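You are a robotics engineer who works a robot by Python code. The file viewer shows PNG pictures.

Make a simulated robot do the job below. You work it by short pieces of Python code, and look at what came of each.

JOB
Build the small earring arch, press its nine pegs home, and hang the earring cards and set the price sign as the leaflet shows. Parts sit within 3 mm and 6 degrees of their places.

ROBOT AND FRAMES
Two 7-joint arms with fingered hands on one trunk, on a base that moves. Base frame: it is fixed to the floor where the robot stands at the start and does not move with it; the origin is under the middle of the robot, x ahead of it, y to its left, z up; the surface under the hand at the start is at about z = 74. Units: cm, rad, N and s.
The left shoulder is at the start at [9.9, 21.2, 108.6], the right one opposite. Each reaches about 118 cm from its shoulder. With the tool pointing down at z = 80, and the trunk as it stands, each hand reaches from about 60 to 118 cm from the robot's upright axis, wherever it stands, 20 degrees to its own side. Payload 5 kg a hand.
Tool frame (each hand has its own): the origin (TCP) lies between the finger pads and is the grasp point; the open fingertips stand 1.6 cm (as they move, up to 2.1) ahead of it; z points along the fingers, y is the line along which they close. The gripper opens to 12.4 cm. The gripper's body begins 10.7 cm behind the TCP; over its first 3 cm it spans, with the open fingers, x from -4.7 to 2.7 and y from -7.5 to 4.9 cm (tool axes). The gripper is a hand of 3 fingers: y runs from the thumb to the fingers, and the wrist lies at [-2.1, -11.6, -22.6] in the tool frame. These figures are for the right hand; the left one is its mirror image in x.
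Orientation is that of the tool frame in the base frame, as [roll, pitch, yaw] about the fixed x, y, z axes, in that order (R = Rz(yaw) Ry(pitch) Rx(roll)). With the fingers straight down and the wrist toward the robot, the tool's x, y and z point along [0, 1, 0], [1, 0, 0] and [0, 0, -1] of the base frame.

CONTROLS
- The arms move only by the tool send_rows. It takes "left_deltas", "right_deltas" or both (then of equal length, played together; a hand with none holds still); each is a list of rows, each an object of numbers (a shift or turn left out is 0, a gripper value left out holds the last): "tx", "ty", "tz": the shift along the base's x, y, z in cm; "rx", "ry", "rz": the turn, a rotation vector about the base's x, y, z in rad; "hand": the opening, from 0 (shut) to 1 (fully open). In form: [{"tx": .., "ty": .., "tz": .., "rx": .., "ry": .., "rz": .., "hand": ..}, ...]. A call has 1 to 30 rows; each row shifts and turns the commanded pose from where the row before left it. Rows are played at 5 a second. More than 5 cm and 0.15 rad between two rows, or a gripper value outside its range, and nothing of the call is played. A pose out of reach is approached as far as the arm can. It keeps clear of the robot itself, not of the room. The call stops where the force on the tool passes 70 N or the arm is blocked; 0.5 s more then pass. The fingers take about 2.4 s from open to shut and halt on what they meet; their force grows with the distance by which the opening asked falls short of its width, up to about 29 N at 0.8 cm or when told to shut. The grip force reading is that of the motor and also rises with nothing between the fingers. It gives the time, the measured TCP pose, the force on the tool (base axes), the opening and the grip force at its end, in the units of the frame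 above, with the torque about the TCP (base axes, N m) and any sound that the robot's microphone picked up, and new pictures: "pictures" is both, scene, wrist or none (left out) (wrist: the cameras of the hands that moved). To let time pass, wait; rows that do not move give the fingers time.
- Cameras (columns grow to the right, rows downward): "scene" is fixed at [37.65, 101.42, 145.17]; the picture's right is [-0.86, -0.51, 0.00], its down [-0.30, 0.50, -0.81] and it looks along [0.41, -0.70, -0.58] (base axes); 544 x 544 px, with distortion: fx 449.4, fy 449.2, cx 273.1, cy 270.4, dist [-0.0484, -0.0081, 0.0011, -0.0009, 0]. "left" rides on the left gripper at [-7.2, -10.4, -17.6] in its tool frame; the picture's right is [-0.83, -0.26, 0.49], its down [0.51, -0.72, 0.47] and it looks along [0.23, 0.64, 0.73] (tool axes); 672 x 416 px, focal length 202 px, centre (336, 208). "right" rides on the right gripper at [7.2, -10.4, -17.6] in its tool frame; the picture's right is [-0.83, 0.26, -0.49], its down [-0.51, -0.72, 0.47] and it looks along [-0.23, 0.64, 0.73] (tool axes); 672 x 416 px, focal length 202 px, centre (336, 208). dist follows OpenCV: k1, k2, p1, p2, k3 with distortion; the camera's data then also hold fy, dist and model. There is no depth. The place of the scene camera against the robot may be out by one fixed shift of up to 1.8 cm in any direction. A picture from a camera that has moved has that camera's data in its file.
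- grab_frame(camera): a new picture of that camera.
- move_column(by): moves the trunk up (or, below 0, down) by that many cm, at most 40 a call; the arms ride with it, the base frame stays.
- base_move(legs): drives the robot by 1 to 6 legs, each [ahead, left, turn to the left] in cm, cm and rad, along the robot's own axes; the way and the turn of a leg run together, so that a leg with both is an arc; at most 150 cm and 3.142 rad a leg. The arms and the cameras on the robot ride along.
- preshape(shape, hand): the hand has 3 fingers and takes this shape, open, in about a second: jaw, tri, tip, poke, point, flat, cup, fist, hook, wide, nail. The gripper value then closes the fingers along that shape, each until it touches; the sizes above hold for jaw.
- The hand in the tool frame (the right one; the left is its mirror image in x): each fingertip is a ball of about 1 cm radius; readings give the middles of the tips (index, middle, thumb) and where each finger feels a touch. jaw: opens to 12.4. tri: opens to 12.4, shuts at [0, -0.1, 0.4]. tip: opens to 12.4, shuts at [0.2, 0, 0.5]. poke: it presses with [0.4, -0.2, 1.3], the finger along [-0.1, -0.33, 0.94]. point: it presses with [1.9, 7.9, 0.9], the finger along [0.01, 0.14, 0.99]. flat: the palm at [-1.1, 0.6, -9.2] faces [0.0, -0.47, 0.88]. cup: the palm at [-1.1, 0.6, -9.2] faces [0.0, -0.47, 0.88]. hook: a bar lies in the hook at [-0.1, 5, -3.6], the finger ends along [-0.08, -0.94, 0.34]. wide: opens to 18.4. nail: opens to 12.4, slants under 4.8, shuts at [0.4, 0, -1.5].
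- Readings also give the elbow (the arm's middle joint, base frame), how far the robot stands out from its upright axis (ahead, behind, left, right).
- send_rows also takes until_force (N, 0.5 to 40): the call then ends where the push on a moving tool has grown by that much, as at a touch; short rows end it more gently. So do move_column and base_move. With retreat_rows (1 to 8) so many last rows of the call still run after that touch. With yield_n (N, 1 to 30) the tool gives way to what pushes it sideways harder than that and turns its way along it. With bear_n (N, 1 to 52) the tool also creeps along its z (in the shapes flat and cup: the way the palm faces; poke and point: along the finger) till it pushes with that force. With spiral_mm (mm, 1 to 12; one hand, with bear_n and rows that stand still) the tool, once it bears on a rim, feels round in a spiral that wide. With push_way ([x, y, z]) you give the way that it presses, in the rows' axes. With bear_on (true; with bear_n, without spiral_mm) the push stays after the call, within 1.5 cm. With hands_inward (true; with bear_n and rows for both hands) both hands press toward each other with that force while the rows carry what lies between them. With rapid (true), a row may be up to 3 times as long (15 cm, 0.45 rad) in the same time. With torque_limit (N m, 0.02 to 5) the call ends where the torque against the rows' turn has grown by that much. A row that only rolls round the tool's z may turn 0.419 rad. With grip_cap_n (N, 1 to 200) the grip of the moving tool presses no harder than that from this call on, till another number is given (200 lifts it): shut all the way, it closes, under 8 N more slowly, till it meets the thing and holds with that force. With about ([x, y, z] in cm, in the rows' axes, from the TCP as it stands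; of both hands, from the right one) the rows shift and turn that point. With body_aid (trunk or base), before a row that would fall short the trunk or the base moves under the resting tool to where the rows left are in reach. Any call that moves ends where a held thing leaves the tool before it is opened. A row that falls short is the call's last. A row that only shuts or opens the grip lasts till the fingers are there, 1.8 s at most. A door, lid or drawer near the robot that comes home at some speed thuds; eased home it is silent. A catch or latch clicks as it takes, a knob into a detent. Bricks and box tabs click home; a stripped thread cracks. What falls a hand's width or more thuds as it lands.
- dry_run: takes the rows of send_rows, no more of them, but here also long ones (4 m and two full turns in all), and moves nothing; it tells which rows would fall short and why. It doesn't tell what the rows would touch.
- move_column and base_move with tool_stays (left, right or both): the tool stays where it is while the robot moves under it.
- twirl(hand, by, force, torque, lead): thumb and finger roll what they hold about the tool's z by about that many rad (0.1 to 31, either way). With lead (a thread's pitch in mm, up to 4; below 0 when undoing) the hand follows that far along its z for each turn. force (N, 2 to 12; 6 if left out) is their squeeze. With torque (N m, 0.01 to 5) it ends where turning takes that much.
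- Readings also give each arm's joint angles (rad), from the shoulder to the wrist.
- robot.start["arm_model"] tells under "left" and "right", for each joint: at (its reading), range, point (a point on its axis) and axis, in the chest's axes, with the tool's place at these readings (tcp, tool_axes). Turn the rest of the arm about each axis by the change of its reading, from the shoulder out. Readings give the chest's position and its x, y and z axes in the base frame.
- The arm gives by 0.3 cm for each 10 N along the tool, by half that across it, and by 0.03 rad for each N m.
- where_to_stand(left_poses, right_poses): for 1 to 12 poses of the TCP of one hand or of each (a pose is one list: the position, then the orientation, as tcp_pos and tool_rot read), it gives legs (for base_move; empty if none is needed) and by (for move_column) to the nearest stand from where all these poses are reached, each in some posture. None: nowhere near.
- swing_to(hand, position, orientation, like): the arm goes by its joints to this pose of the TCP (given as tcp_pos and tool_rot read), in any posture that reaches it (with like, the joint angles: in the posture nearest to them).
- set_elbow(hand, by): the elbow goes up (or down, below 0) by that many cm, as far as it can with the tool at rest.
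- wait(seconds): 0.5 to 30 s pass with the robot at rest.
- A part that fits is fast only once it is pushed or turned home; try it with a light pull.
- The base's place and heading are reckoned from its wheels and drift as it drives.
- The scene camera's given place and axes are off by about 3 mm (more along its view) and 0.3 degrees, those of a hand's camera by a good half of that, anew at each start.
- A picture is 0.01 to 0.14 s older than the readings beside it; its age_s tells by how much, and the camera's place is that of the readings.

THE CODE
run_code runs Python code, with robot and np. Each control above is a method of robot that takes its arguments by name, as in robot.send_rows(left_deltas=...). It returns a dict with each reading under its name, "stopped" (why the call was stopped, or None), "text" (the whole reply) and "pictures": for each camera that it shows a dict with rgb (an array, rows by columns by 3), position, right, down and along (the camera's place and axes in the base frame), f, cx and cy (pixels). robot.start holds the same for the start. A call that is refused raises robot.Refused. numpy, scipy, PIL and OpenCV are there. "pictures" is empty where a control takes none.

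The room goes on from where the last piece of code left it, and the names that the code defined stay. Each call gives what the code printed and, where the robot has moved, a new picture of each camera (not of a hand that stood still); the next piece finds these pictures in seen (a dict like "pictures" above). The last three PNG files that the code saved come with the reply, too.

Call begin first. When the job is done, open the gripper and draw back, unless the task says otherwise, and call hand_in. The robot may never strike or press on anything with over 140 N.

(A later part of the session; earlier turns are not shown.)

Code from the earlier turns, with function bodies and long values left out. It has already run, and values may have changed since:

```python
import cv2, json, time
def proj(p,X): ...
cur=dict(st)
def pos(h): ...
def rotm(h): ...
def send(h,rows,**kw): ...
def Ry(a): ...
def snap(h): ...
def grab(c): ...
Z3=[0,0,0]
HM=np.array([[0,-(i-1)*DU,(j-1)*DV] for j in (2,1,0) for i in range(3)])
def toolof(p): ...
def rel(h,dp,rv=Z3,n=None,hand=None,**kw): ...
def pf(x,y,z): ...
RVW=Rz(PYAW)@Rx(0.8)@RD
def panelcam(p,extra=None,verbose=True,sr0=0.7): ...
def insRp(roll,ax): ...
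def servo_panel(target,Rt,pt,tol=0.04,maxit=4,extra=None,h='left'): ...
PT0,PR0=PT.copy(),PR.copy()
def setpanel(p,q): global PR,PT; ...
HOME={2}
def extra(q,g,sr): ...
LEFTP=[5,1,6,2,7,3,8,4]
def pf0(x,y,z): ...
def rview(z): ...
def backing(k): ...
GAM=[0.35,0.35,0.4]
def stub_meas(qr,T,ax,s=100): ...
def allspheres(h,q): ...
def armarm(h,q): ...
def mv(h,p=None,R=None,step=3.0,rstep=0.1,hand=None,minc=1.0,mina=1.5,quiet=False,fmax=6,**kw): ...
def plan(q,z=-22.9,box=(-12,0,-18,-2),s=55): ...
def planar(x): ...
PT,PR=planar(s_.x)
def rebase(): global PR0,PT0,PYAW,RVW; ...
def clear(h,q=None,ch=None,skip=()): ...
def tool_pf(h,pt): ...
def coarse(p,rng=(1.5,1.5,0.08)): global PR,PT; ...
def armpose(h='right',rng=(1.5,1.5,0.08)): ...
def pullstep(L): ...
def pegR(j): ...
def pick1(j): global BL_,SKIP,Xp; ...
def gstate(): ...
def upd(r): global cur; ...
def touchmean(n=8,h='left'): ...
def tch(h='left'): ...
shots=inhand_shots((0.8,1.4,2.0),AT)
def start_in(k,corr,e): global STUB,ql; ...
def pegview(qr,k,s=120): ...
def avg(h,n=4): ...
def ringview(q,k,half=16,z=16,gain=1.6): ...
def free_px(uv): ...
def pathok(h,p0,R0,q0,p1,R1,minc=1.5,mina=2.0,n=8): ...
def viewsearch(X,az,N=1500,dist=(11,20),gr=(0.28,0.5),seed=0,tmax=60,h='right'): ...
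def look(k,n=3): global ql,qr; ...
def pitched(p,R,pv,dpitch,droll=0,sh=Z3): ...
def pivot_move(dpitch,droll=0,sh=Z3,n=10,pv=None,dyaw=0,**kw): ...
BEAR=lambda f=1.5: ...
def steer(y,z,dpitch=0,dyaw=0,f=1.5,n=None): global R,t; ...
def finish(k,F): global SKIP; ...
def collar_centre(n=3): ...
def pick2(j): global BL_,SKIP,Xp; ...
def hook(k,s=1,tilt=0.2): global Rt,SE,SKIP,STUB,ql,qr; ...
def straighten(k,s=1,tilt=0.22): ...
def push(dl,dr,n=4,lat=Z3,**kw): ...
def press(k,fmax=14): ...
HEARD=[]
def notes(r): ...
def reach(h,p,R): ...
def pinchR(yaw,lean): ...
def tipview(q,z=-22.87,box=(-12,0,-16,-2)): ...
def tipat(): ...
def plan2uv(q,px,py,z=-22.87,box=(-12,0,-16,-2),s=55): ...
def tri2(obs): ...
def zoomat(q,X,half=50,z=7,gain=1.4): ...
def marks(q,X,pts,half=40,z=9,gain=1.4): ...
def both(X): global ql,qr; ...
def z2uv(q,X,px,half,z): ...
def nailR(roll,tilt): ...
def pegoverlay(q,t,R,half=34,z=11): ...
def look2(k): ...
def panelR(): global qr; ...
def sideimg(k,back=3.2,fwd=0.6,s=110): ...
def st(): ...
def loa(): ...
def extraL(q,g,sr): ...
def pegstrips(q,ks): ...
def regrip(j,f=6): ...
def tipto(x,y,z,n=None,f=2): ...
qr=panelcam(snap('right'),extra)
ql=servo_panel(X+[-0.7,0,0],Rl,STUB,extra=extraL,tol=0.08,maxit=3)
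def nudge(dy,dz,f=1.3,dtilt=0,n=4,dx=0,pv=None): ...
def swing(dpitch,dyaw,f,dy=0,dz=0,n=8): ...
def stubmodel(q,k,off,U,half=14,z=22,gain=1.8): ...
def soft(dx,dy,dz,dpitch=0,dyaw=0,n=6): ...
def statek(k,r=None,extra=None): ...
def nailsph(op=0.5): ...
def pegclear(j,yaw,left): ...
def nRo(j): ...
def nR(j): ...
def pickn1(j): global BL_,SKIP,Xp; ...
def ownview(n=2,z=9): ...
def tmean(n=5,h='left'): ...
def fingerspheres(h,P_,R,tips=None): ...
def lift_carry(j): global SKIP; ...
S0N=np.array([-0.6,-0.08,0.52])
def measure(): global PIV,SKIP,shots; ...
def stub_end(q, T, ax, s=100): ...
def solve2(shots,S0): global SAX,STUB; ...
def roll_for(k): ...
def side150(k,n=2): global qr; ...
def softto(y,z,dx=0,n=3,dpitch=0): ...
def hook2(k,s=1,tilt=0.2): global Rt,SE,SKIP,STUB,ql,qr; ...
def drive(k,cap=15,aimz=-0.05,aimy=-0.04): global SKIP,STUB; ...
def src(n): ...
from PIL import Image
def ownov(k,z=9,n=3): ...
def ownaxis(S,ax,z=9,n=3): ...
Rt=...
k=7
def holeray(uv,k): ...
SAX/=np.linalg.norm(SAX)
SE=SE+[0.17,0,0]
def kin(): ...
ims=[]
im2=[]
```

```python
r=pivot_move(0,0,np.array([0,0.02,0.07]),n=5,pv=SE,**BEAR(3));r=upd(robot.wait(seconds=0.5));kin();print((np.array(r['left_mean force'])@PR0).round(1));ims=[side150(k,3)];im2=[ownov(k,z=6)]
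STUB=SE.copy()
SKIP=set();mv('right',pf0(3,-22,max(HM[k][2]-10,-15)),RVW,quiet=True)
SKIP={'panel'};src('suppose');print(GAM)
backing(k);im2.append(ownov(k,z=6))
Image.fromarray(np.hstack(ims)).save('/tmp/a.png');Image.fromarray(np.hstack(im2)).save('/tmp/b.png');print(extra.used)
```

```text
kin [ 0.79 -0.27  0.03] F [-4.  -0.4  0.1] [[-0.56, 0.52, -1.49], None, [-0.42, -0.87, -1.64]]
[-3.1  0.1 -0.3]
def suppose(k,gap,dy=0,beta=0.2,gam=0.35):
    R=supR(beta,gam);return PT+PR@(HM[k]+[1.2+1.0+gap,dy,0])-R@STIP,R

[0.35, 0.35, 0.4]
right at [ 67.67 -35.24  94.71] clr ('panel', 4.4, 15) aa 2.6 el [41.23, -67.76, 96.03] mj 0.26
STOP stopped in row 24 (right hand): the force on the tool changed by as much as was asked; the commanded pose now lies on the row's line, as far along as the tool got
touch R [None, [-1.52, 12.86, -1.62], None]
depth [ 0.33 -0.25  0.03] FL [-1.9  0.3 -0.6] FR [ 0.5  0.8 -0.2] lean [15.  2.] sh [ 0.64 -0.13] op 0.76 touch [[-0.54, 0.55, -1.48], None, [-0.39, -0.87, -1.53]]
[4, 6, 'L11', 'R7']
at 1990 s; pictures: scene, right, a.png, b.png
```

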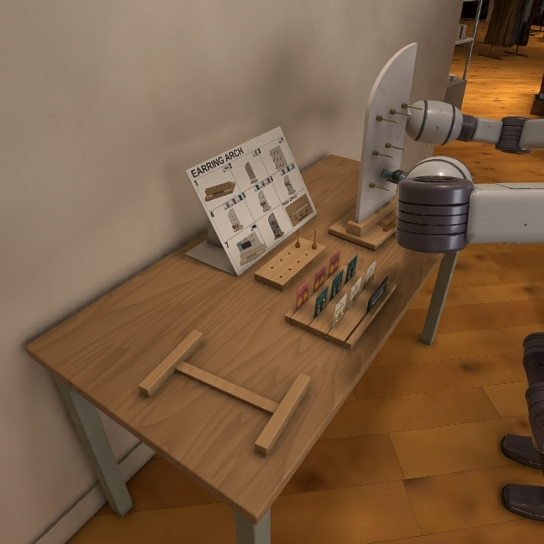

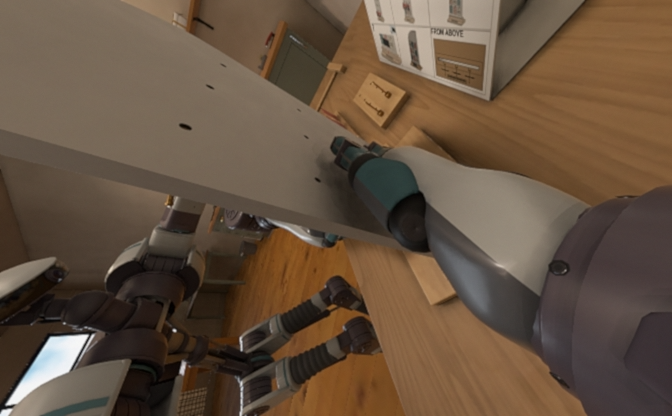

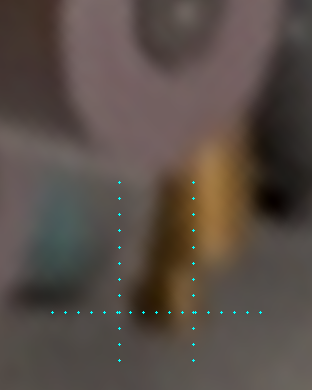

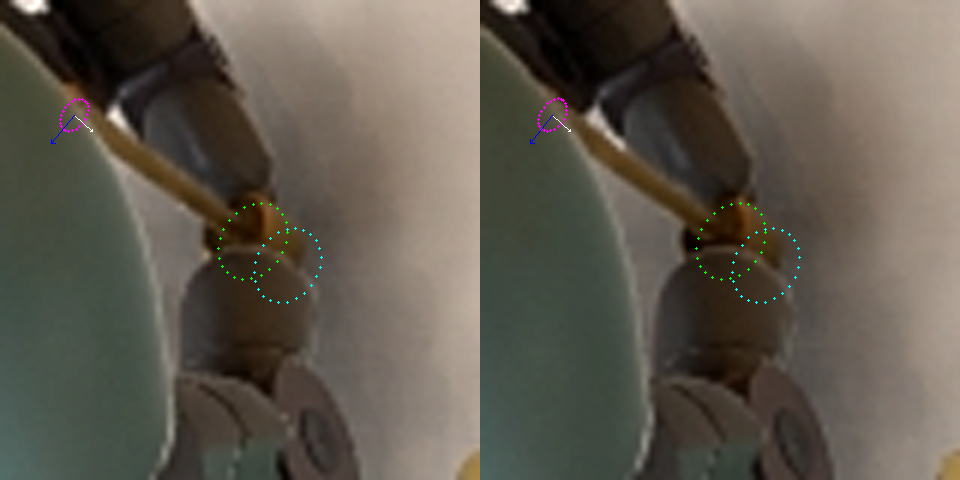

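```python
def press2(k,fmax=12,bias=(0,0),nmax=10):
    r=upd(robot.wait(seconds=0.5));F=np.array(r['left_mean force'])@PR0
    for i in range(nmax):
        lat=[0,np.clip((F[1]-bias[0])*0.04,-0.08,0.08),np.clip((F[2]-bias[1])*0.04,-0.08,0.08)]
        big=F[0]>-8
        r=push(0.16 if big else 0.11,0.2 if big else 0.14,n=4,lat=lat);notes(r)
        r=upd(robot.wait(seconds=0.5));notes(r);F=np.array(r['left_mean force'])@PR0
        q=panelcam(grab('left'),extra,verbose=False);t,R=toolof(q);Fi=[t+R@np.array(f)-HM[k] for f in cur['left_fingertips']]
        print('F',F.round(1),'FR',(np.array(r['right_mean force'])@PR0).round(1),'mid',((Fi[0]+Fi[2])/2).round(2),'op',cur['left_opening'],tch())
        if any('snap' in h for h in HEARD): return True,F[0]
        if F[0]<-fmax: break
    return False,F[0]
HEARD.clear();r=send('left',[dict(hand=0.0),{}],grip_cap_n=15);notes(r)
sn,F=press2(k,12);print(sn,F,cur['t']);Image.fromarray(ownov(k,z=7)).save('/tmp/b.png')
```

```text
F [-3.1  0.3 -0.2] FR [ 2.8 -0.4  0. ] mid [-1.61 -0.12  0.22] op 0.75 [[-0.54, 0.51, -1.48], None, [-0.39, -0.83, -1.63]]
F [-4.9 -0.5  0.5] FR [ 4.7  1.3 -0.9] mid [-1.57 -0.12  0.17] op 0.75 [[-0.51, 0.5, -1.47], None, [-0.37, -0.79, -1.65]]
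F [-7.5  0.4  0.9] FR [ 6.8  0.8 -0.6] mid [-1.45 -0.14  0.19] op 0.73 [[-0.49, 0.49, -1.43], None, [-0.38, -0.75, -1.54]]
F [-8.7  0.   1.2] FR [ 8.9  1.7 -0.7] mid [-1.39 -0.15  0.23] op 0.74 [[-0.45, 0.54, -1.39], None, [-0.39, -0.82, -1.48]]
F [-10.4  -1.1  -0.4] FR [ 9.5  2.1 -0.9] mid [-1.31 -0.17  0.26] op 0.77 [[-0.5, 0.53, -1.42], None, [-0.29, -0.84, -1.52]]
  ! heard: snap
F [-10.2   0.7  -1.7] FR [10.7  0.9 -0.4] mid [-0.96 -0.19  0.25] op 0.81 [[-0.47, 0.48, -1.31], None, [-0.39, -0.93, -1.47]]
True -10.204260675975723 2001.6
at 2002 s; pictures: scene, right, left, b.png
```

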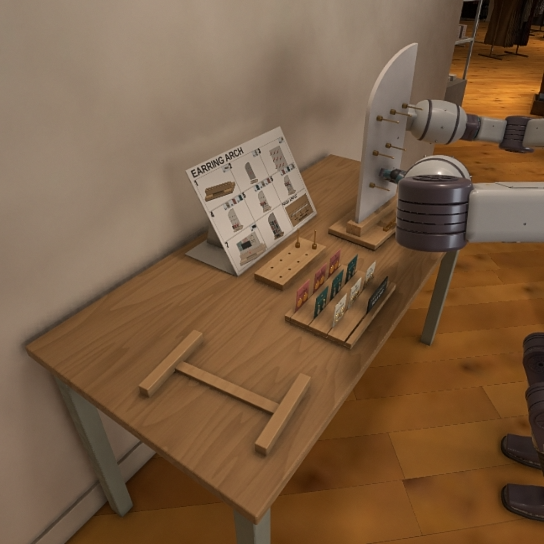

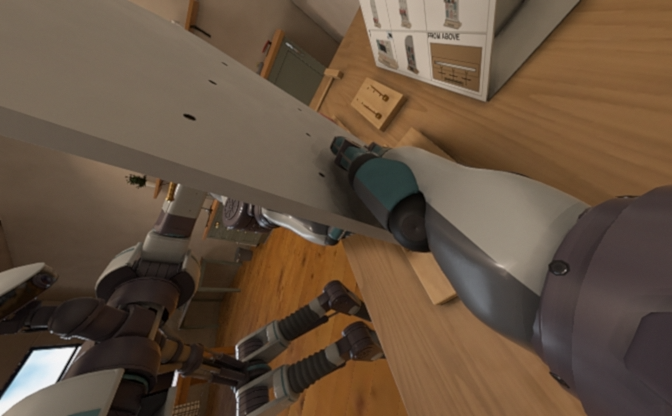

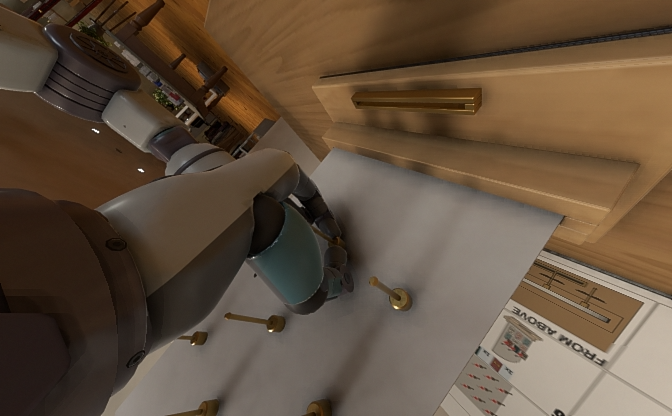

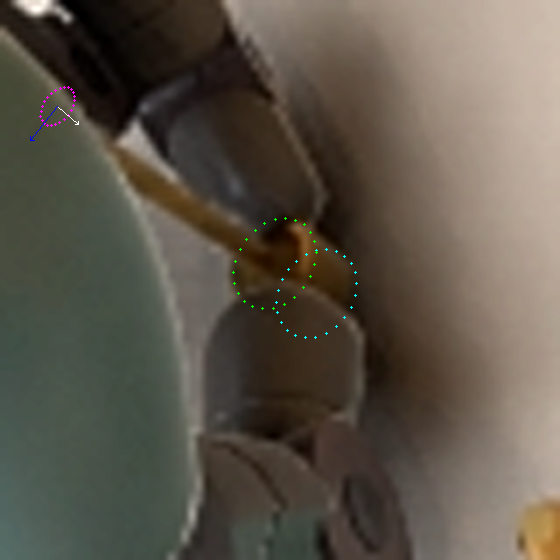

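```python
im=finish(7,F);Image.fromarray(im).save('/tmp/a.png');print(HOME,LEFTP,cur['t'],cur['left_elbow'])
q=pickn1(8);print(cur['t'],cur['left_elbow'])
Image.fromarray(ownview(z=6)).save('/tmp/b.png')
```

```text
depth [ 0.98 -0.29  0.09] FL [-1.9 -0.2 -0.4] FR [ 1.4 -0.4  0.1] lean [13. -7.] sh [ 0.05 -0.07] op 0.69 touch [[-0.57, 0.53, -1.56], None, [-0.31, -0.76, -1.59]]
depth [ 0.92 -0.28  0.08] FL [-0.1  0.2 -0.9] FR [-0.  -0.5 -0.7] lean [13. -6.] sh [ 0.12 -0.09] op 0.65 touch [[-0.49, 0.49, -1.57], None, [-0.48, -0.82, -1.57]]
right holes [5, 8] res 0.36 [0.003 0.005 0.012] [-0.4  0.4 -0. ]
arch off home [-0.351 -0.44 ] yaw 0.013 [7, 'L11', 'R11']
{0, 1, 2, 3, 4, 6, 7} [8, 4] 2019.4 [47.05, 31.99, 109.19]
left at [86.15  2.77 83.17] clr ('leaflet', 2.5, 15) aa 43.6 el [42.19, 36.83, 100.45] mj 0.94
block [-0.188  0.762 -0.01 ] n 6 med 0.01
servo err [0.073 0.049 0.005] [-0.688 -4.86   4.433] 1
servo err [-0.013  0.038 -0.008] [ 0.163  1.429 -0.581] 3
STOP stopped in row 9 (left hand): the force on the tool changed by as much as was asked; the commanded pose now lies on the row's line, as far along as the tool got
peg base in tool [-0.469 -0.077 -0.297] [1.5, 0.3, 4.1] [[-1.04, 1.65, -0.4], None, None] [[-0.47, 2.21, -1.39], [1.31, -0.41, -5.69], [-0.34, -2.35, -1.6]]
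2045.2 [41.37, 36.54, 97.11]
at 2045 s; pictures: scene, right, left, a.png, b.png
```

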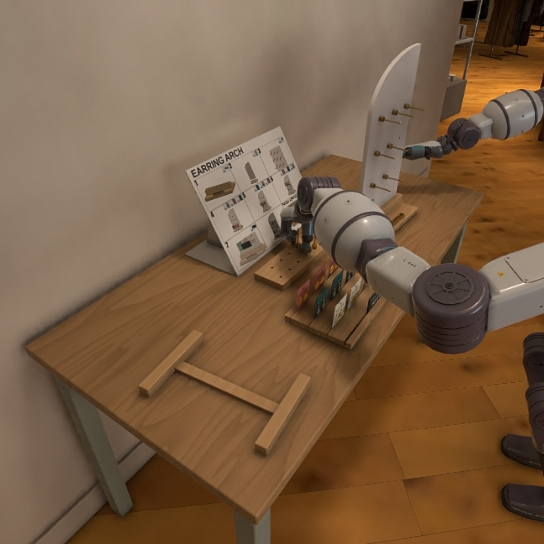

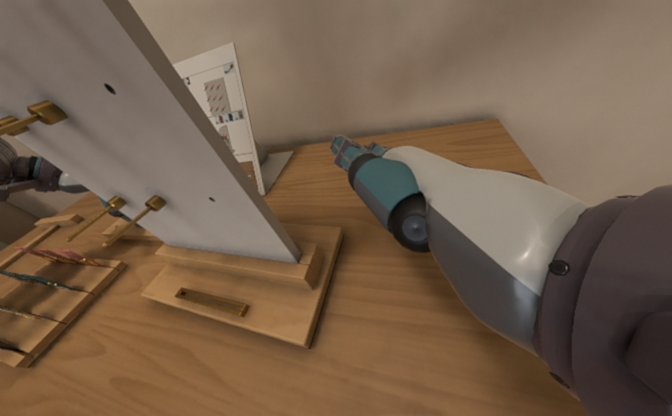

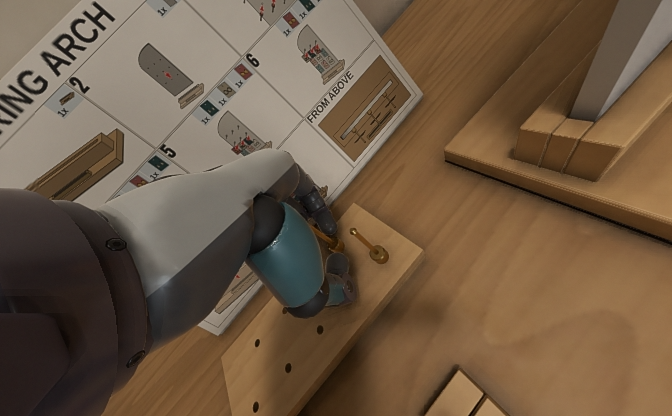

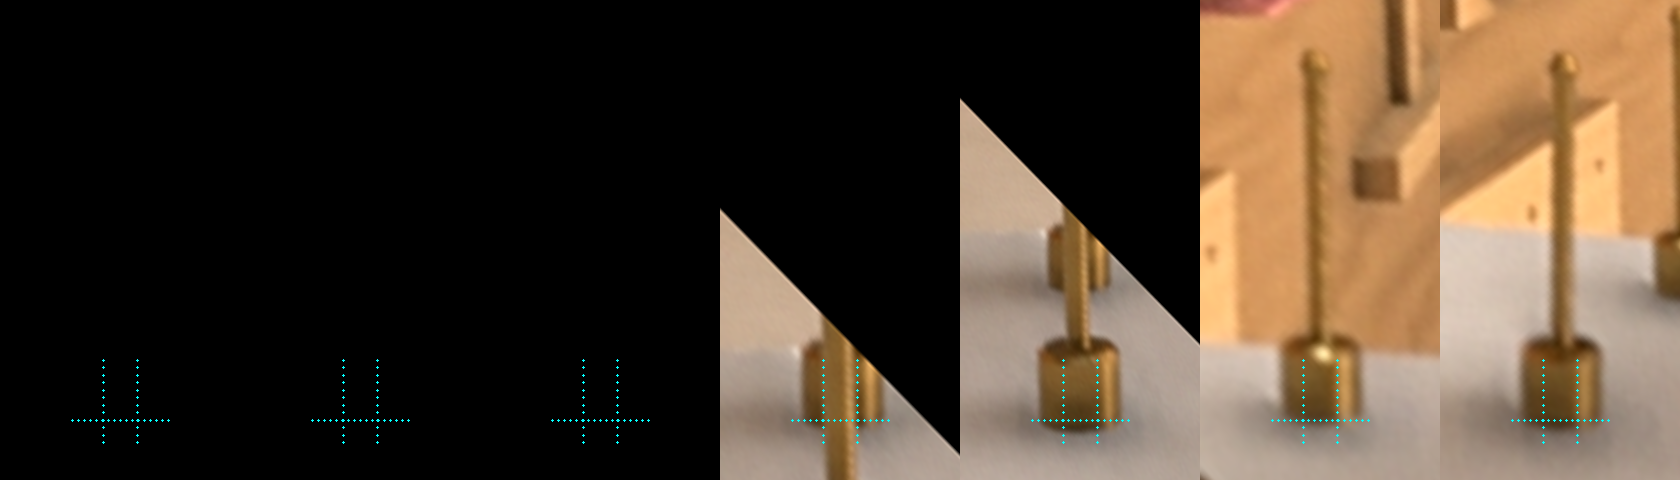

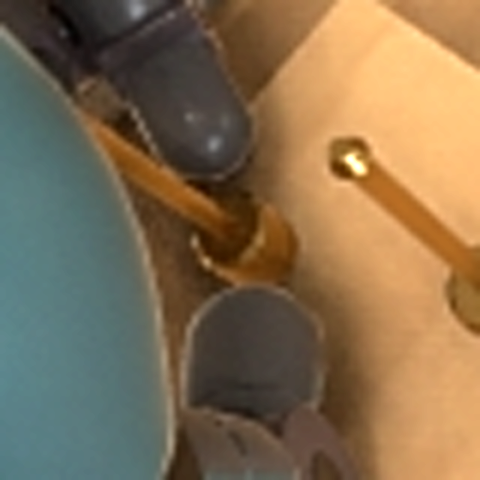

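```python
def take(j):
    r=send('left',[dict(hand=0),{},{},{},{}],grip_cap_n=5,bear_n=2.5);notes(r)
    r=rel('left',[0,0,0.7],n=4);tmean(2)
    if tch() is None or tch()[0] is None or tch()[2] is None: raise RuntimeError('no grip')
    r=send('left',[dict(hand=0),{},{}],grip_cap_n=9);r=rel('left',[0,0,0.7],n=4);tmean(2)
    if not 0.6<cur['left_opening']<1.1: raise RuntimeError('odd opening')
    lift_carry(j);tmean(2)
    try: measure()
    except Exception as e: print('measure',e)
    im=solve2(shots,S0N);tmean(2);return im
im=take(8)
Image.fromarray(im).save('/tmp/a.png');Image.fromarray(ownaxis(STUB,SAX)).save('/tmp/b.png');print(cur['left_elbow'],cur['t'])
```

```text
2049 [[-0.53, 0.48, -1.34], [-0.2, -0.8, -1.48]] 2 0.83 5.4 [-0.6, 1.23, -1.43] [-0.23, -1.7, -1.74]
2052 [[-0.39, 0.5, -1.16], [-0.2, -0.91, -1.48]] 2 0.72 8.6 [-0.54, 1.27, -1.44] [-0.23, -1.7, -1.74]
left [86.07  2.47 84.12] F [-0.1, -0.9, 0.1] M [0.02, 0.0, -0.01] op 0.72 g 10.2 touch [[-0.38, 0.53, -1.16], None, [-0.24, -0.93, -1.4]] tips [[-0.54, 1.27, -1.44], [1.17, -0.28, -7.09], [-0.23, -1.7, -1.74]]
left at [ 66.17  -2.12 109.77] clr ('peg0', 10.8, 24) aa 41.2 el [23.57, 49.54, 96.22] mj 0.12
[[-0.33, 0.53, -1.1], None, [-0.31, -0.82, -1.4]]
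2064 [[-0.37, 0.45, -1.05], [-0.31, -0.9, -1.37]] 2 0.79 9.3 [-0.54, 1.27, -1.44] [-0.36, -1.66, -1.72]
[1, 2, 4, 'L18', 'R20'] [[-0.42, 0.48, -1.21], None, [-0.3, -0.85, -1.36]]
[1, 2, 4, 'L20', 'R20'] [[-0.41, 0.54, -1.21], None, [-0.3, -0.89, -1.44]]
[1, 2, 'L15', 'R20'] [[-0.44, 0.48, -1.08], None, [-0.41, -0.91, -1.4]]
shifts [[-0.0, -0.0], [0.14, -0.07], [-0.19, 0.44]] STUB [-0.499 -0.191  0.54 ] res [-0.017  0.009  0.029  0.    -0.016 -0.009] ax [-0.037  0.055  0.998] slopes [ 0.035  0.025 -0.03 ] w [0.57 0.58 0.56]
2076.8
STUB [-0.458 -0.228  0.516] ax [ 0.097 -0.075  0.992] res [-0.016  0.01   0.028  0.005 -0.015 -0.015] w [0.56 0.58 0.55]
2078 [[-0.38, 0.48, -1.08], [-0.31, -0.9, -1.38]] 2 0.77 9.2 [-0.54, 1.27, -1.44] [-0.34, -1.72, -1.59]
[43.29, 29.4, 133.65] 2077.8
at 2078 s; pictures: scene, right, left, a.png, b.png
```

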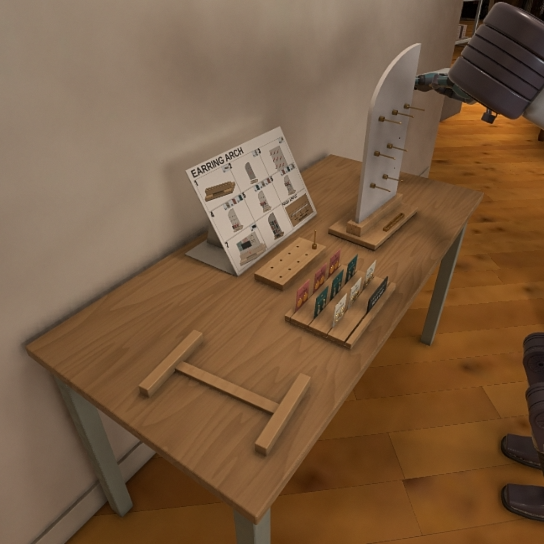

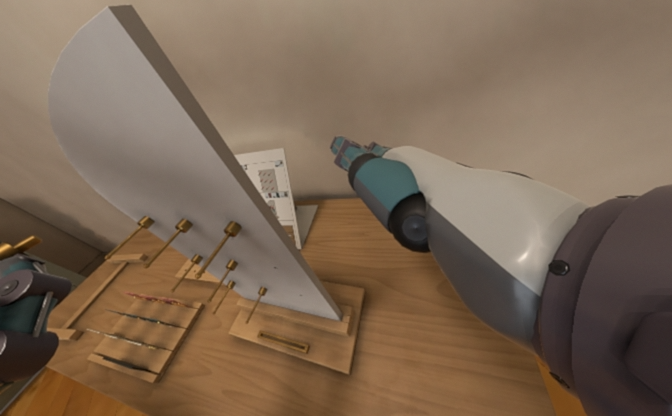

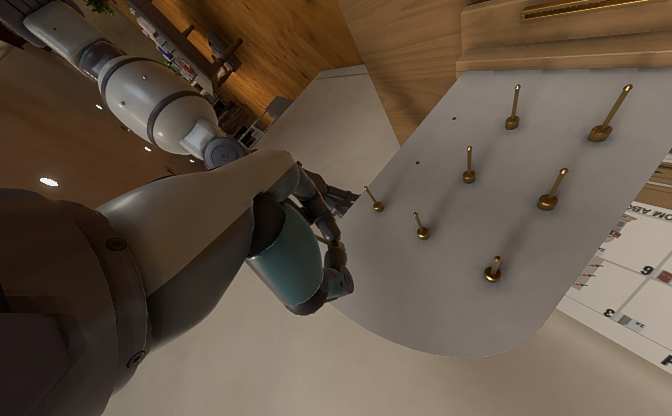

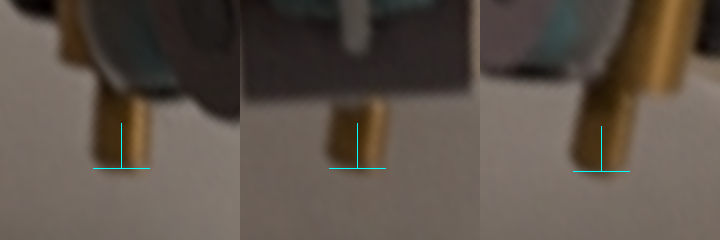

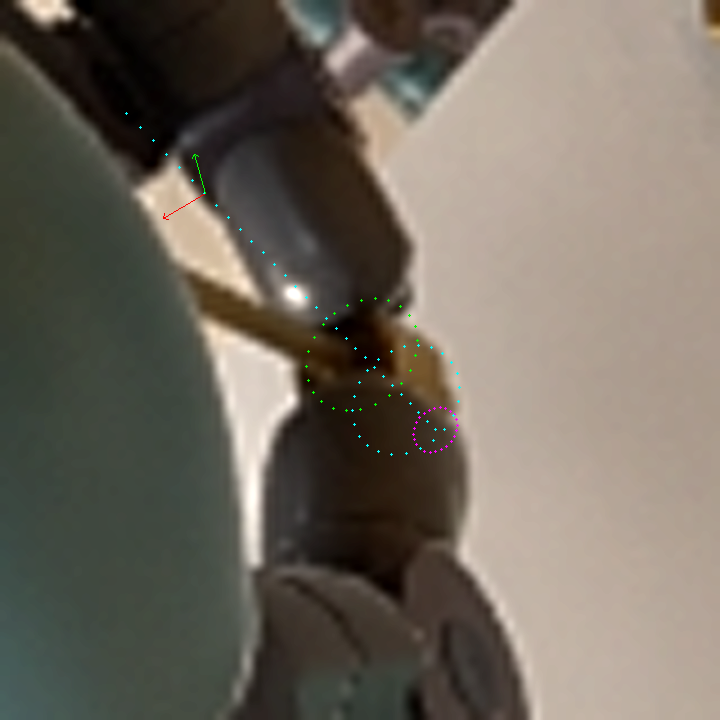

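```python
def rodfit(piv,ay=-0.06,n=3,L=1.78):
    p=avg('left',n);t=pos('left');R=rotm('left');f=p['rgb'].astype(np.float32)
    sat=(f[...,0]-f[...,2])/(f.sum(2)/3+12);best=[]
    for ax_ in np.arange(-0.35,0.3,0.01):
        a=np.array([ax_,ay,1.]);a/=np.linalg.norm(a);uv=proj(p,[t+R@(piv-a*s_) for s_ in np.linspace(1.0,3.0,12)]).astype(np.float32)
        best.append((cv2.remap(sat,uv[:,0][None],uv[:,1][None],cv2.INTER_CUBIC).mean(),ax_,a))
    sc,ax_,a=max(best,key=lambda b:b[0]);print('rod ax',round(ax_,2),'score',round(float(sc),2));return piv+a*L,a
PV=np.array([-0.42,-0.13,-1.27])
STUB,SAX=rodfit(PV);print(STUB,SAX);Image.fromarray(ownaxis(STUB,SAX)).save('/tmp/b.png')
```

```text
rod ax -0.1 score 0.62
[-0.597 -0.236  0.498] [-0.099 -0.06   0.993]
at 2078 s; pictures: b.png
```

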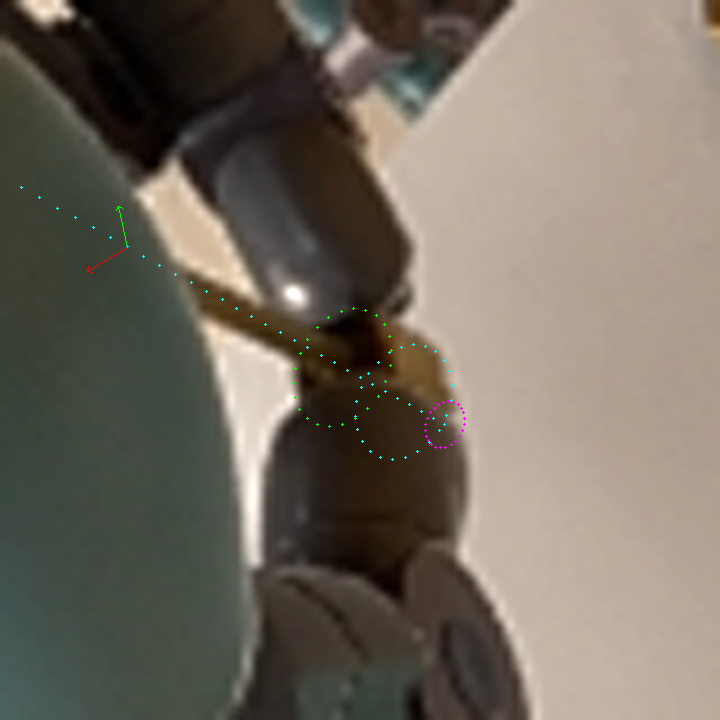

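```python
PV=np.array([-0.52,-0.08,-1.27]);STUB,SAX=rodfit(PV);print(STUB,SAX)
def near(k,s,tilt=0.17):
    global STUB,SE,ql,qr,Rt,SKIP,SAX
    SKIP={'panel'};Rt=Ry(-s*tilt)@insRp(roll_for(k),SAX);X=HM[k]+[0,0,0.2*s]
    mv('left',pf0(*(X+[-7.2,0,0]-Rt@STUB)),PR0@Rt,quiet=True,step=2.5)
    mv('right',pf0(-1,-18,max(HM[k][2]-12.5,-18.5)),RVW,quiet=True)
    STUB,SAX=rodfit(PV);Rt=Ry(-s*tilt)@insRp(roll_for(k),SAX)
    p=snap('left');setpanel(p,panelcam(p,extra,verbose=False))
    mv('left',pf(*(X+[-1.1,0,0]-Rt@STUB)),PR@Rt,step=1.5,minc=0.4)
    ql=servo_panel(X+[-0.6,0,0],Rt,STUB,extra=extra,tol=0.07,maxit=3);print(extra.used)
    STUB,SAX=rodfit(PV)
    ims=[side150(k)];t,R=toolof(ql);T=t+R@STUB
    m0,m1,wd,e,im,tg=stub_end(qr,T,R@SAX);print('stub meas',np.round([m0,m1,wd],3),'e',e,'T',T-HM[k],'ax',R@SAX,qr['used'],tch())
    SE=STUB.copy();return ims[0],im
k=5;s=-1;HEARD.clear()
a,b=near(k,s);Image.fromarray(a).save('/tmp/a.png');Image.fromarray(b).save('/tmp/c.png');Image.fromarray(np.hstack([ownaxis(STUB,SAX,z=7),ownov(k,z=7)])).save('/tmp/b.png');print(cur['t'])
```

```text
rod ax -0.16 score 0.55
[-0.801 -0.185  0.485] [-0.158 -0.059  0.986]
rod ax -0.24 score 0.56
left at [ 68.7  -33.37 100.23] clr ('peg4', 1.4, 40) aa 9.0 el [49.88, 25.52, 118.29] mj 0.4
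servo err [-0.012  0.009  0.039] [-1.9  1.1 -4.1] 1 sd [0.018 0.015 0.008]
[2, 4, 7, 'R12']
rod ax -0.17 score 0.58
stub meas [0.157 0.392 0.492] e [0.112 0.191 0.975] T [-0.574 -0.063 -0.134] ax [ 0.994 -0.026 -0.109] ['L11', 'R11'] [[-0.39, 0.47, -1.14], None, [-0.24, -0.89, -1.39]]
2085.1
at 2085 s; pictures: scene, right, left, a.png, c.png, b.png
```

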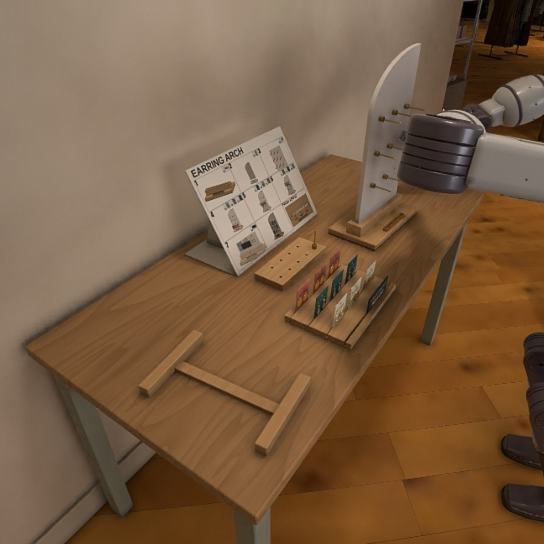

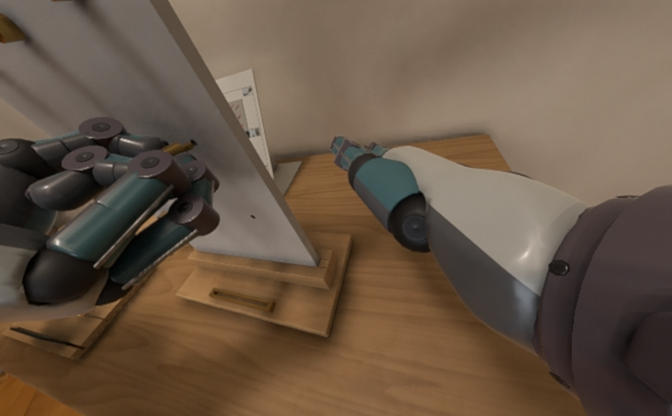

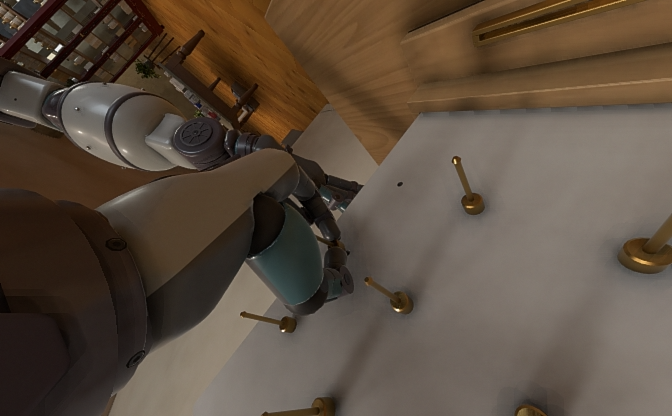

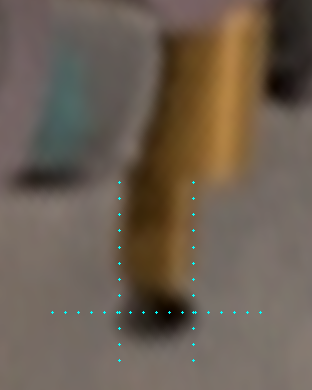

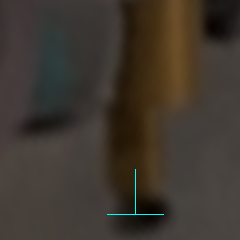

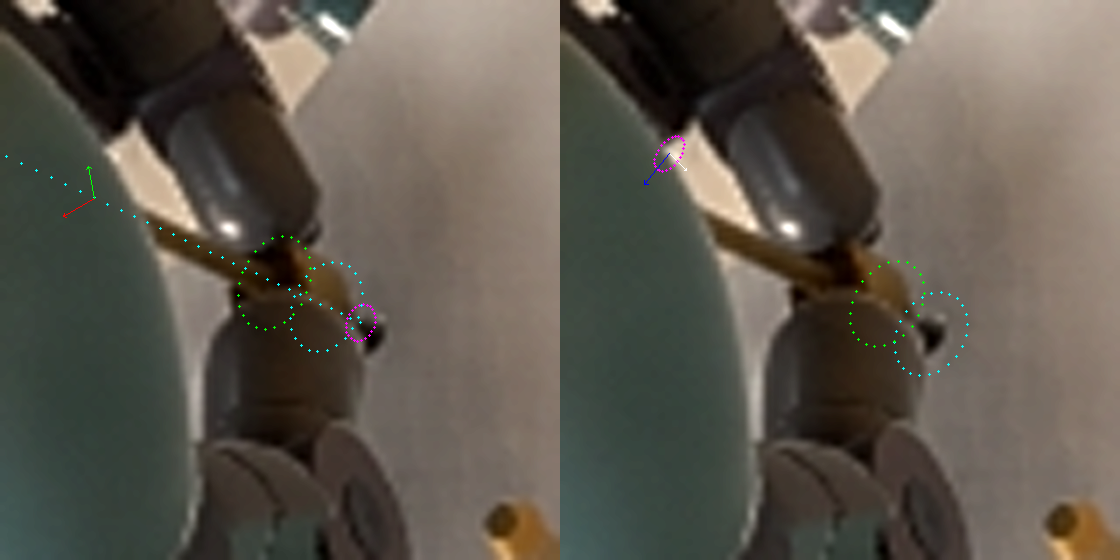

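```python
t,R=toolof(ql);SE=STUB+R.T@(np.array([0.112,0.191,0.975])*0.15)+SAX*0.12;STUB=SE.copy();print(SE)
ims=[];im2=[]
o=softto(0,-0.1,dx=0.6,n=6);ims.append(side150(k));im2.append(ownov(k,z=5))
o=softto(0,0.03,dx=0.1,n=4);ims.append(side150(k));im2.append(ownov(k,z=5))
Image.fromarray(np.hstack(ims)).save('/tmp/a.png');Image.fromarray(np.hstack(im2)).save('/tmp/b.png');print(extra.used)
```

```text
[-0.722 -0.286  0.614]
depth [-0.03 -0.05  0.  ] FL [ 0.6 -0.9  0.1] FR [-0.5  1.2 -1. ] lean [2. 0.] sh [0.18 0.05] op 0.75 touch [[-0.35, 0.55, -1.15], None, [-0.27, -0.92, -1.39]]
depth [-0.04 -0.06 -0.01] FL [-0.7  0.3 -0.1] FR [-0.6 -1.  -0.7] lean [ 8. -2.] sh [ 0.46 -0.17] op 0.75 touch [[-0.37, 0.51, -1.08], None, [-0.27, -0.92, -1.42]]
[2, 4, 7, 'R13']
at 2089 s; pictures: scene, left, a.png, b.png
```

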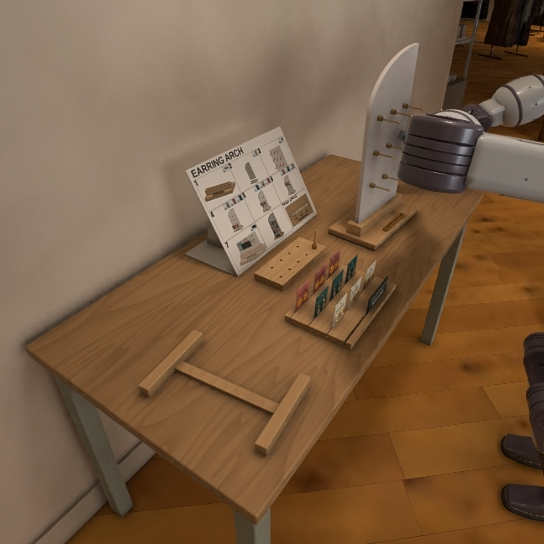

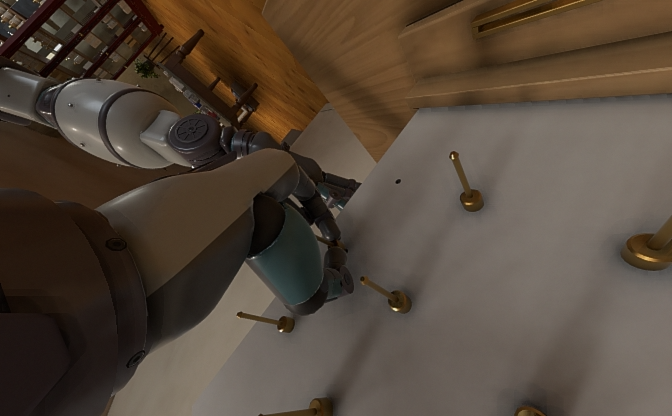

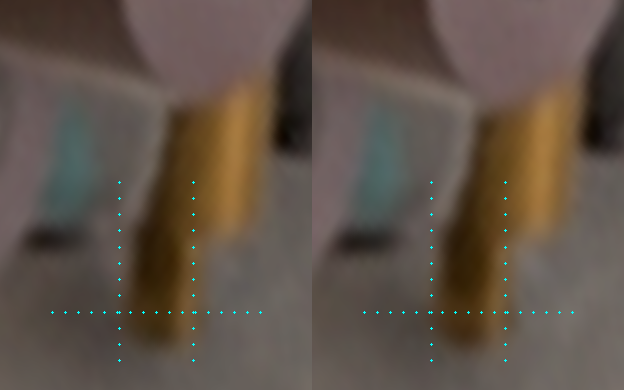

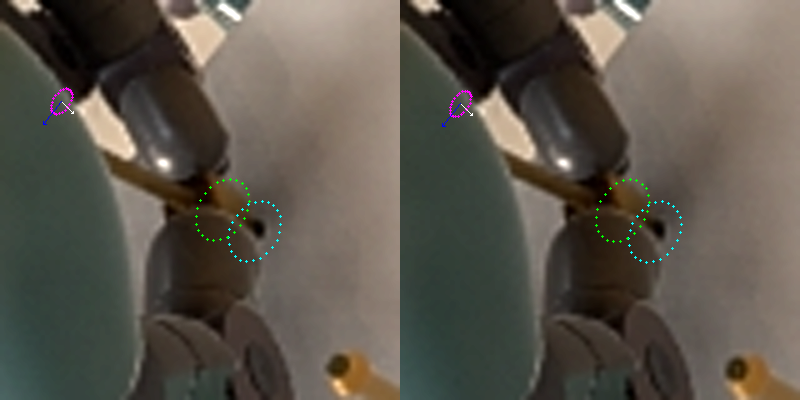

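```python
t,R=toolof(ql);SE=SE+R.T@np.array([0,-0.2,0.0]);STUB=SE.copy();print(SE)
ims=[];im2=[]
for y in (-0.1,0.04):
    o=softto(y,-0.03,dx=0.03,n=4);ims.append(side150(k));im2.append(ownov(k,z=5))
Image.fromarray(np.hstack(ims)).save('/tmp/a.png');Image.fromarray(np.hstack(im2)).save('/tmp/b.png');print(extra.used)
```

```text
[-0.633 -0.109  0.645]
depth [-0.01 -0.06 -0.09] FL [-0.2  1.2  0.3] FR [ 0.1 -0.6 -0.2] lean [ 7. -2.] sh [0.53 0.09] op 0.73 touch [[-0.45, 0.47, -1.26], None, [-0.28, -0.86, -1.44]]
depth [-0.01 -0.02 -0.03] FL [ 0.2 -1.  -1. ] FR [ 0.1 -0.5 -0. ] lean [11. -3.] sh [ 0.49 -0.08] op 0.74 touch [[-0.29, 0.53, -0.96], None, [-0.36, -0.91, -1.42]]
[2, 4, 7, 'R15']
at 2093 s; pictures: scene, a.png, b.png
```

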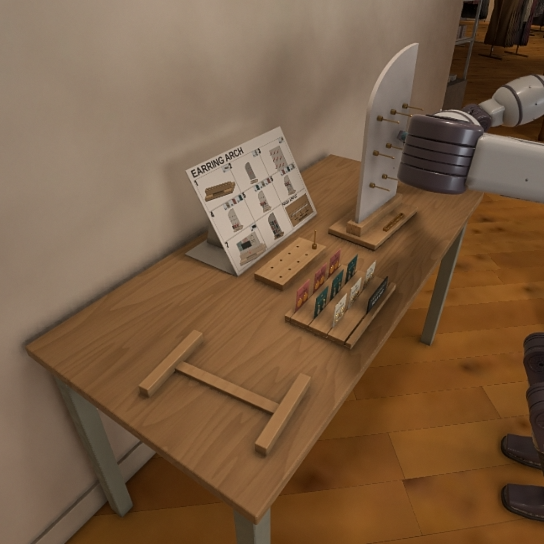

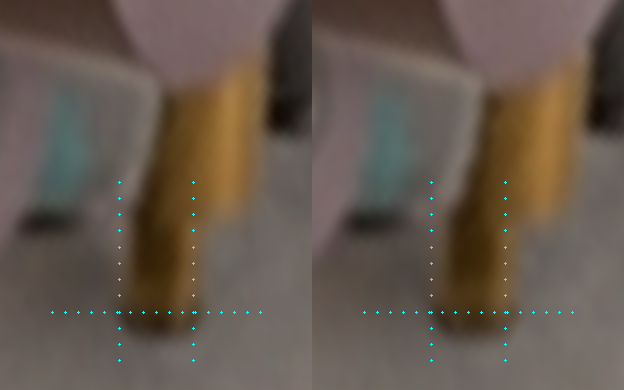

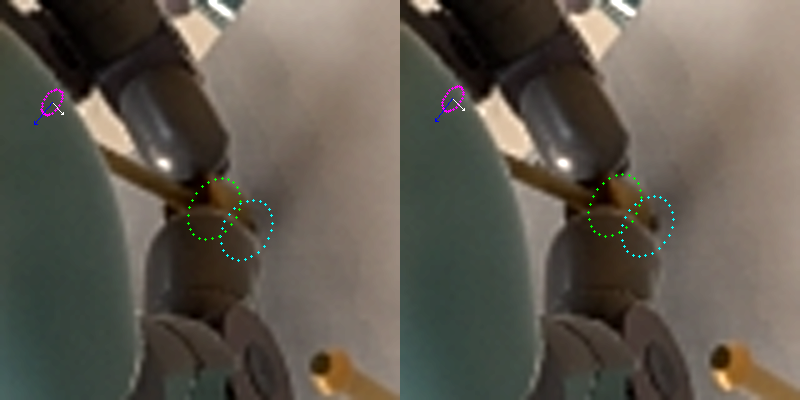

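```python
ims=[];im2=[]
for dp,dz,f in ((0.0,0,1.5),(0.05,-0.04,2.0)):
    r=pivot_move(dp,0,np.array([0,0.0,dz]),n=7,pv=SE,**BEAR(f));r=upd(robot.wait(seconds=0.5));kin();print((np.array(r['left_mean force'])@PR0).round(1));ims.append(side150(k,3));im2.append(ownov(k,z=6))
Image.fromarray(np.hstack(ims)).save('/tmp/a.png');Image.fromarray(np.hstack(im2)).save('/tmp/b.png');print(extra.used)
```

```text
kin [ 0.8   0.13 -0.05] F [-2.1 -0.5 -1.2] [[-0.37, 0.45, -1.04], None, [-0.27, -0.82, -1.36]]
[-1.  -0.5 -0.7]
kin [ 0.84  0.18 -0.08] F [-2.  -1.7 -0.1] [[-0.32, 0.52, -1.02], None, [-0.24, -0.9, -1.38]]
[-1.7 -1.9 -0.7]
[2, 4, 7, 'R15']
at 2098 s; pictures: scene, left, a.png, b.png
```

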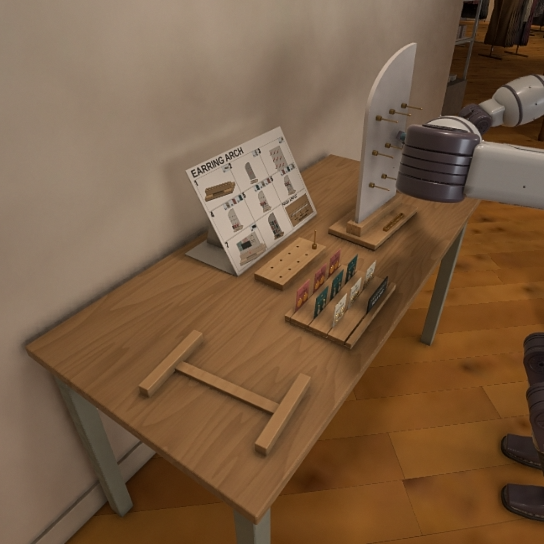

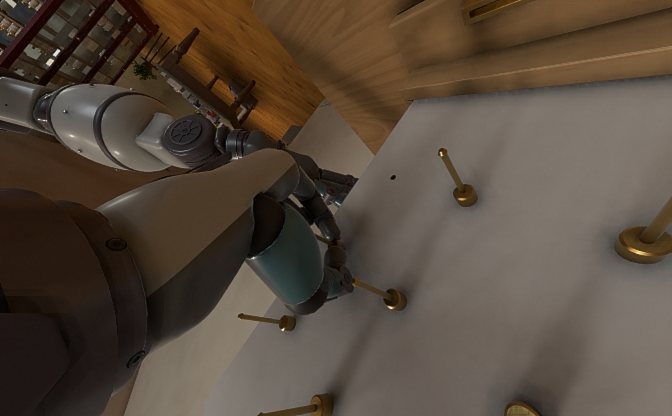

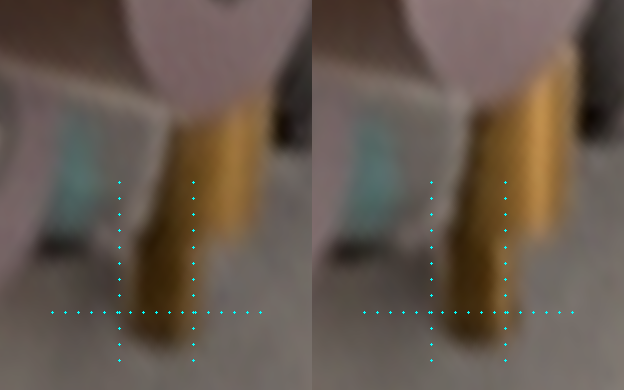

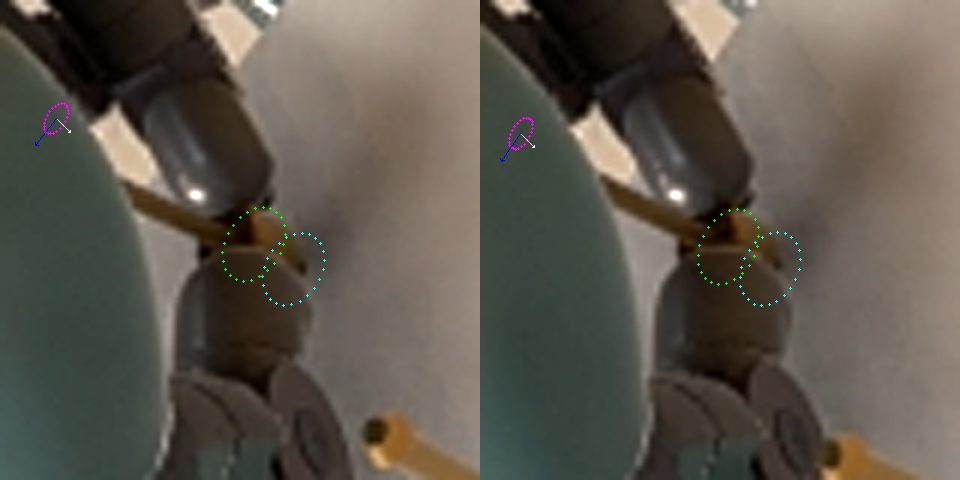

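```python
ims=[];im2=[]
for dy,dz,f in ((-0.08,-0.03,2.5),(-0.04,0.0,3.2)):
    r=pivot_move(0,0,np.array([0,dy,dz]),n=6,pv=SE,**BEAR(f));r=upd(robot.wait(seconds=0.5));kin();print((np.array(r['left_mean force'])@PR0).round(1));ims.append(side150(k,3));im2.append(ownov(k,z=6))
Image.fromarray(np.hstack(ims)).save('/tmp/a.png');Image.fromarray(np.hstack(im2)).save('/tmp/b.png');print(extra.used,clear('left'))
```

```text
kin [ 0.91  0.1  -0.  ] F [-0.8  0.7 -0.3] [[-0.41, 0.48, -1.19], None, [-0.33, -0.77, -1.45]]
[-1.2  0.   0.1]
kin [0.95 0.07 0.02] F [-3.2 -0.1  1. ] [[-0.44, 0.5, -1.19], None, [-0.25, -0.76, -1.46]]
[-2.9  0.7 -0.2]
[2, 4, 7, 'R15'] ('peg4', 0.5, 42)
at 2102 s; pictures: scene, a.png, b.png
```

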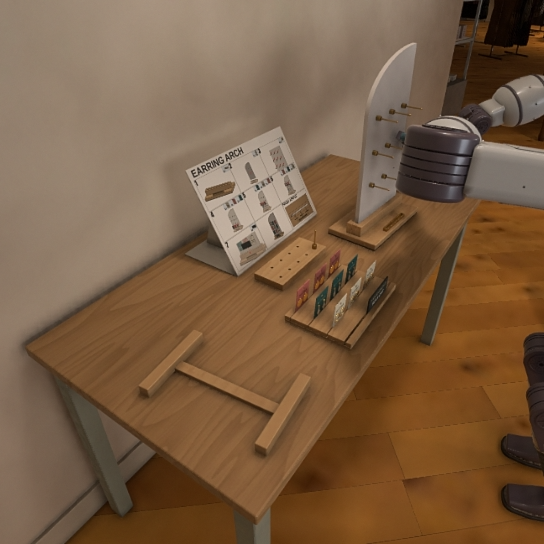

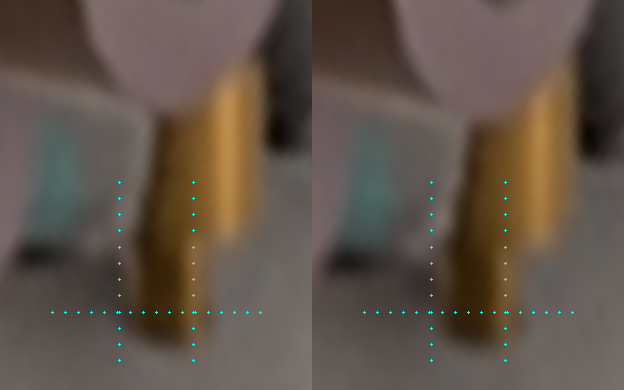

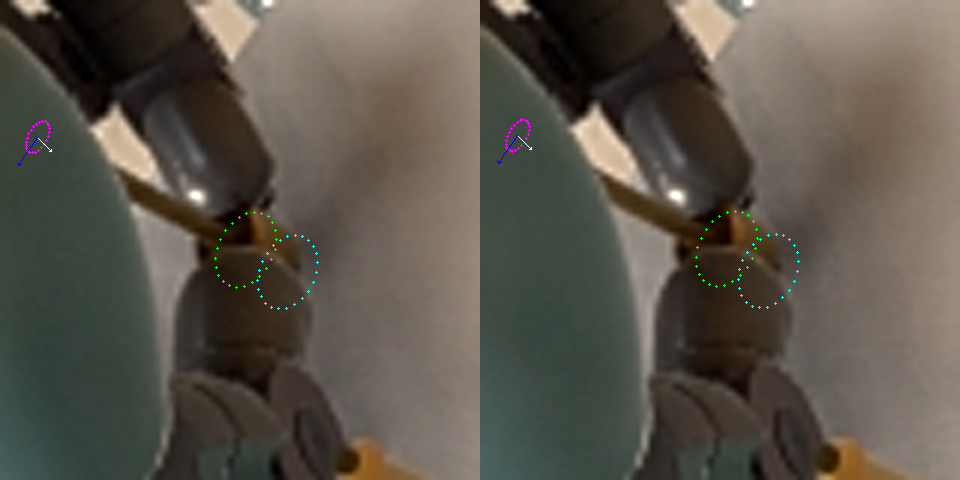

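```python
p=avg('left',8);a=np.clip(cv2.resize(p['rgb'][232:262,328:358].astype(np.float32),None,fx=20,fy=20,interpolation=cv2.INTER_LANCZOS4)*2.6,0,255).astype(np.uint8)
p2=avg('right',8);uv=proj(qr,HM[5])[0];u0,v0=int(uv[0])-20,int(uv[1])-13
b=np.clip(cv2.resize(p2['rgb'][v0:v0+30,u0:u0+30].astype(np.float32),None,fx=20,fy=20,interpolation=cv2.INTER_LANCZOS4)*2.2,0,255).astype(np.uint8)
q=panelcam(p,extra,verbose=False);q2=panelcam(p2,extra,verbose=True)
for im,qq,o in ((a,q,(328,232)),(b,q2,(u0,v0))):
    for an in np.linspace(0,6.28,16,endpoint=False):
        u=proj(qq,HM[5]+[0,0.3*np.cos(an),0.3*np.sin(an)])[0];cv2.circle(im,(int((u[0]-o[0]+0.5)*20),int((u[1]-o[1]+0.5)*20)),1,(0,255,255),-1)
print(q2['position']-HM[5],q['position']-HM[5],q2['used'])
Image.fromarray(np.hstack([a,b])).save('/tmp/a.png')
```

```text
right holes [5, 8] res 0.54 [-0.363 -0.158  0.123] [-13.4  -5.2  -1.1]
[-12.581 -17.658   4.775] [-15.882  14.951  -2.706] ['L12', 'R13']
at 2102 s; pictures: a.png
```

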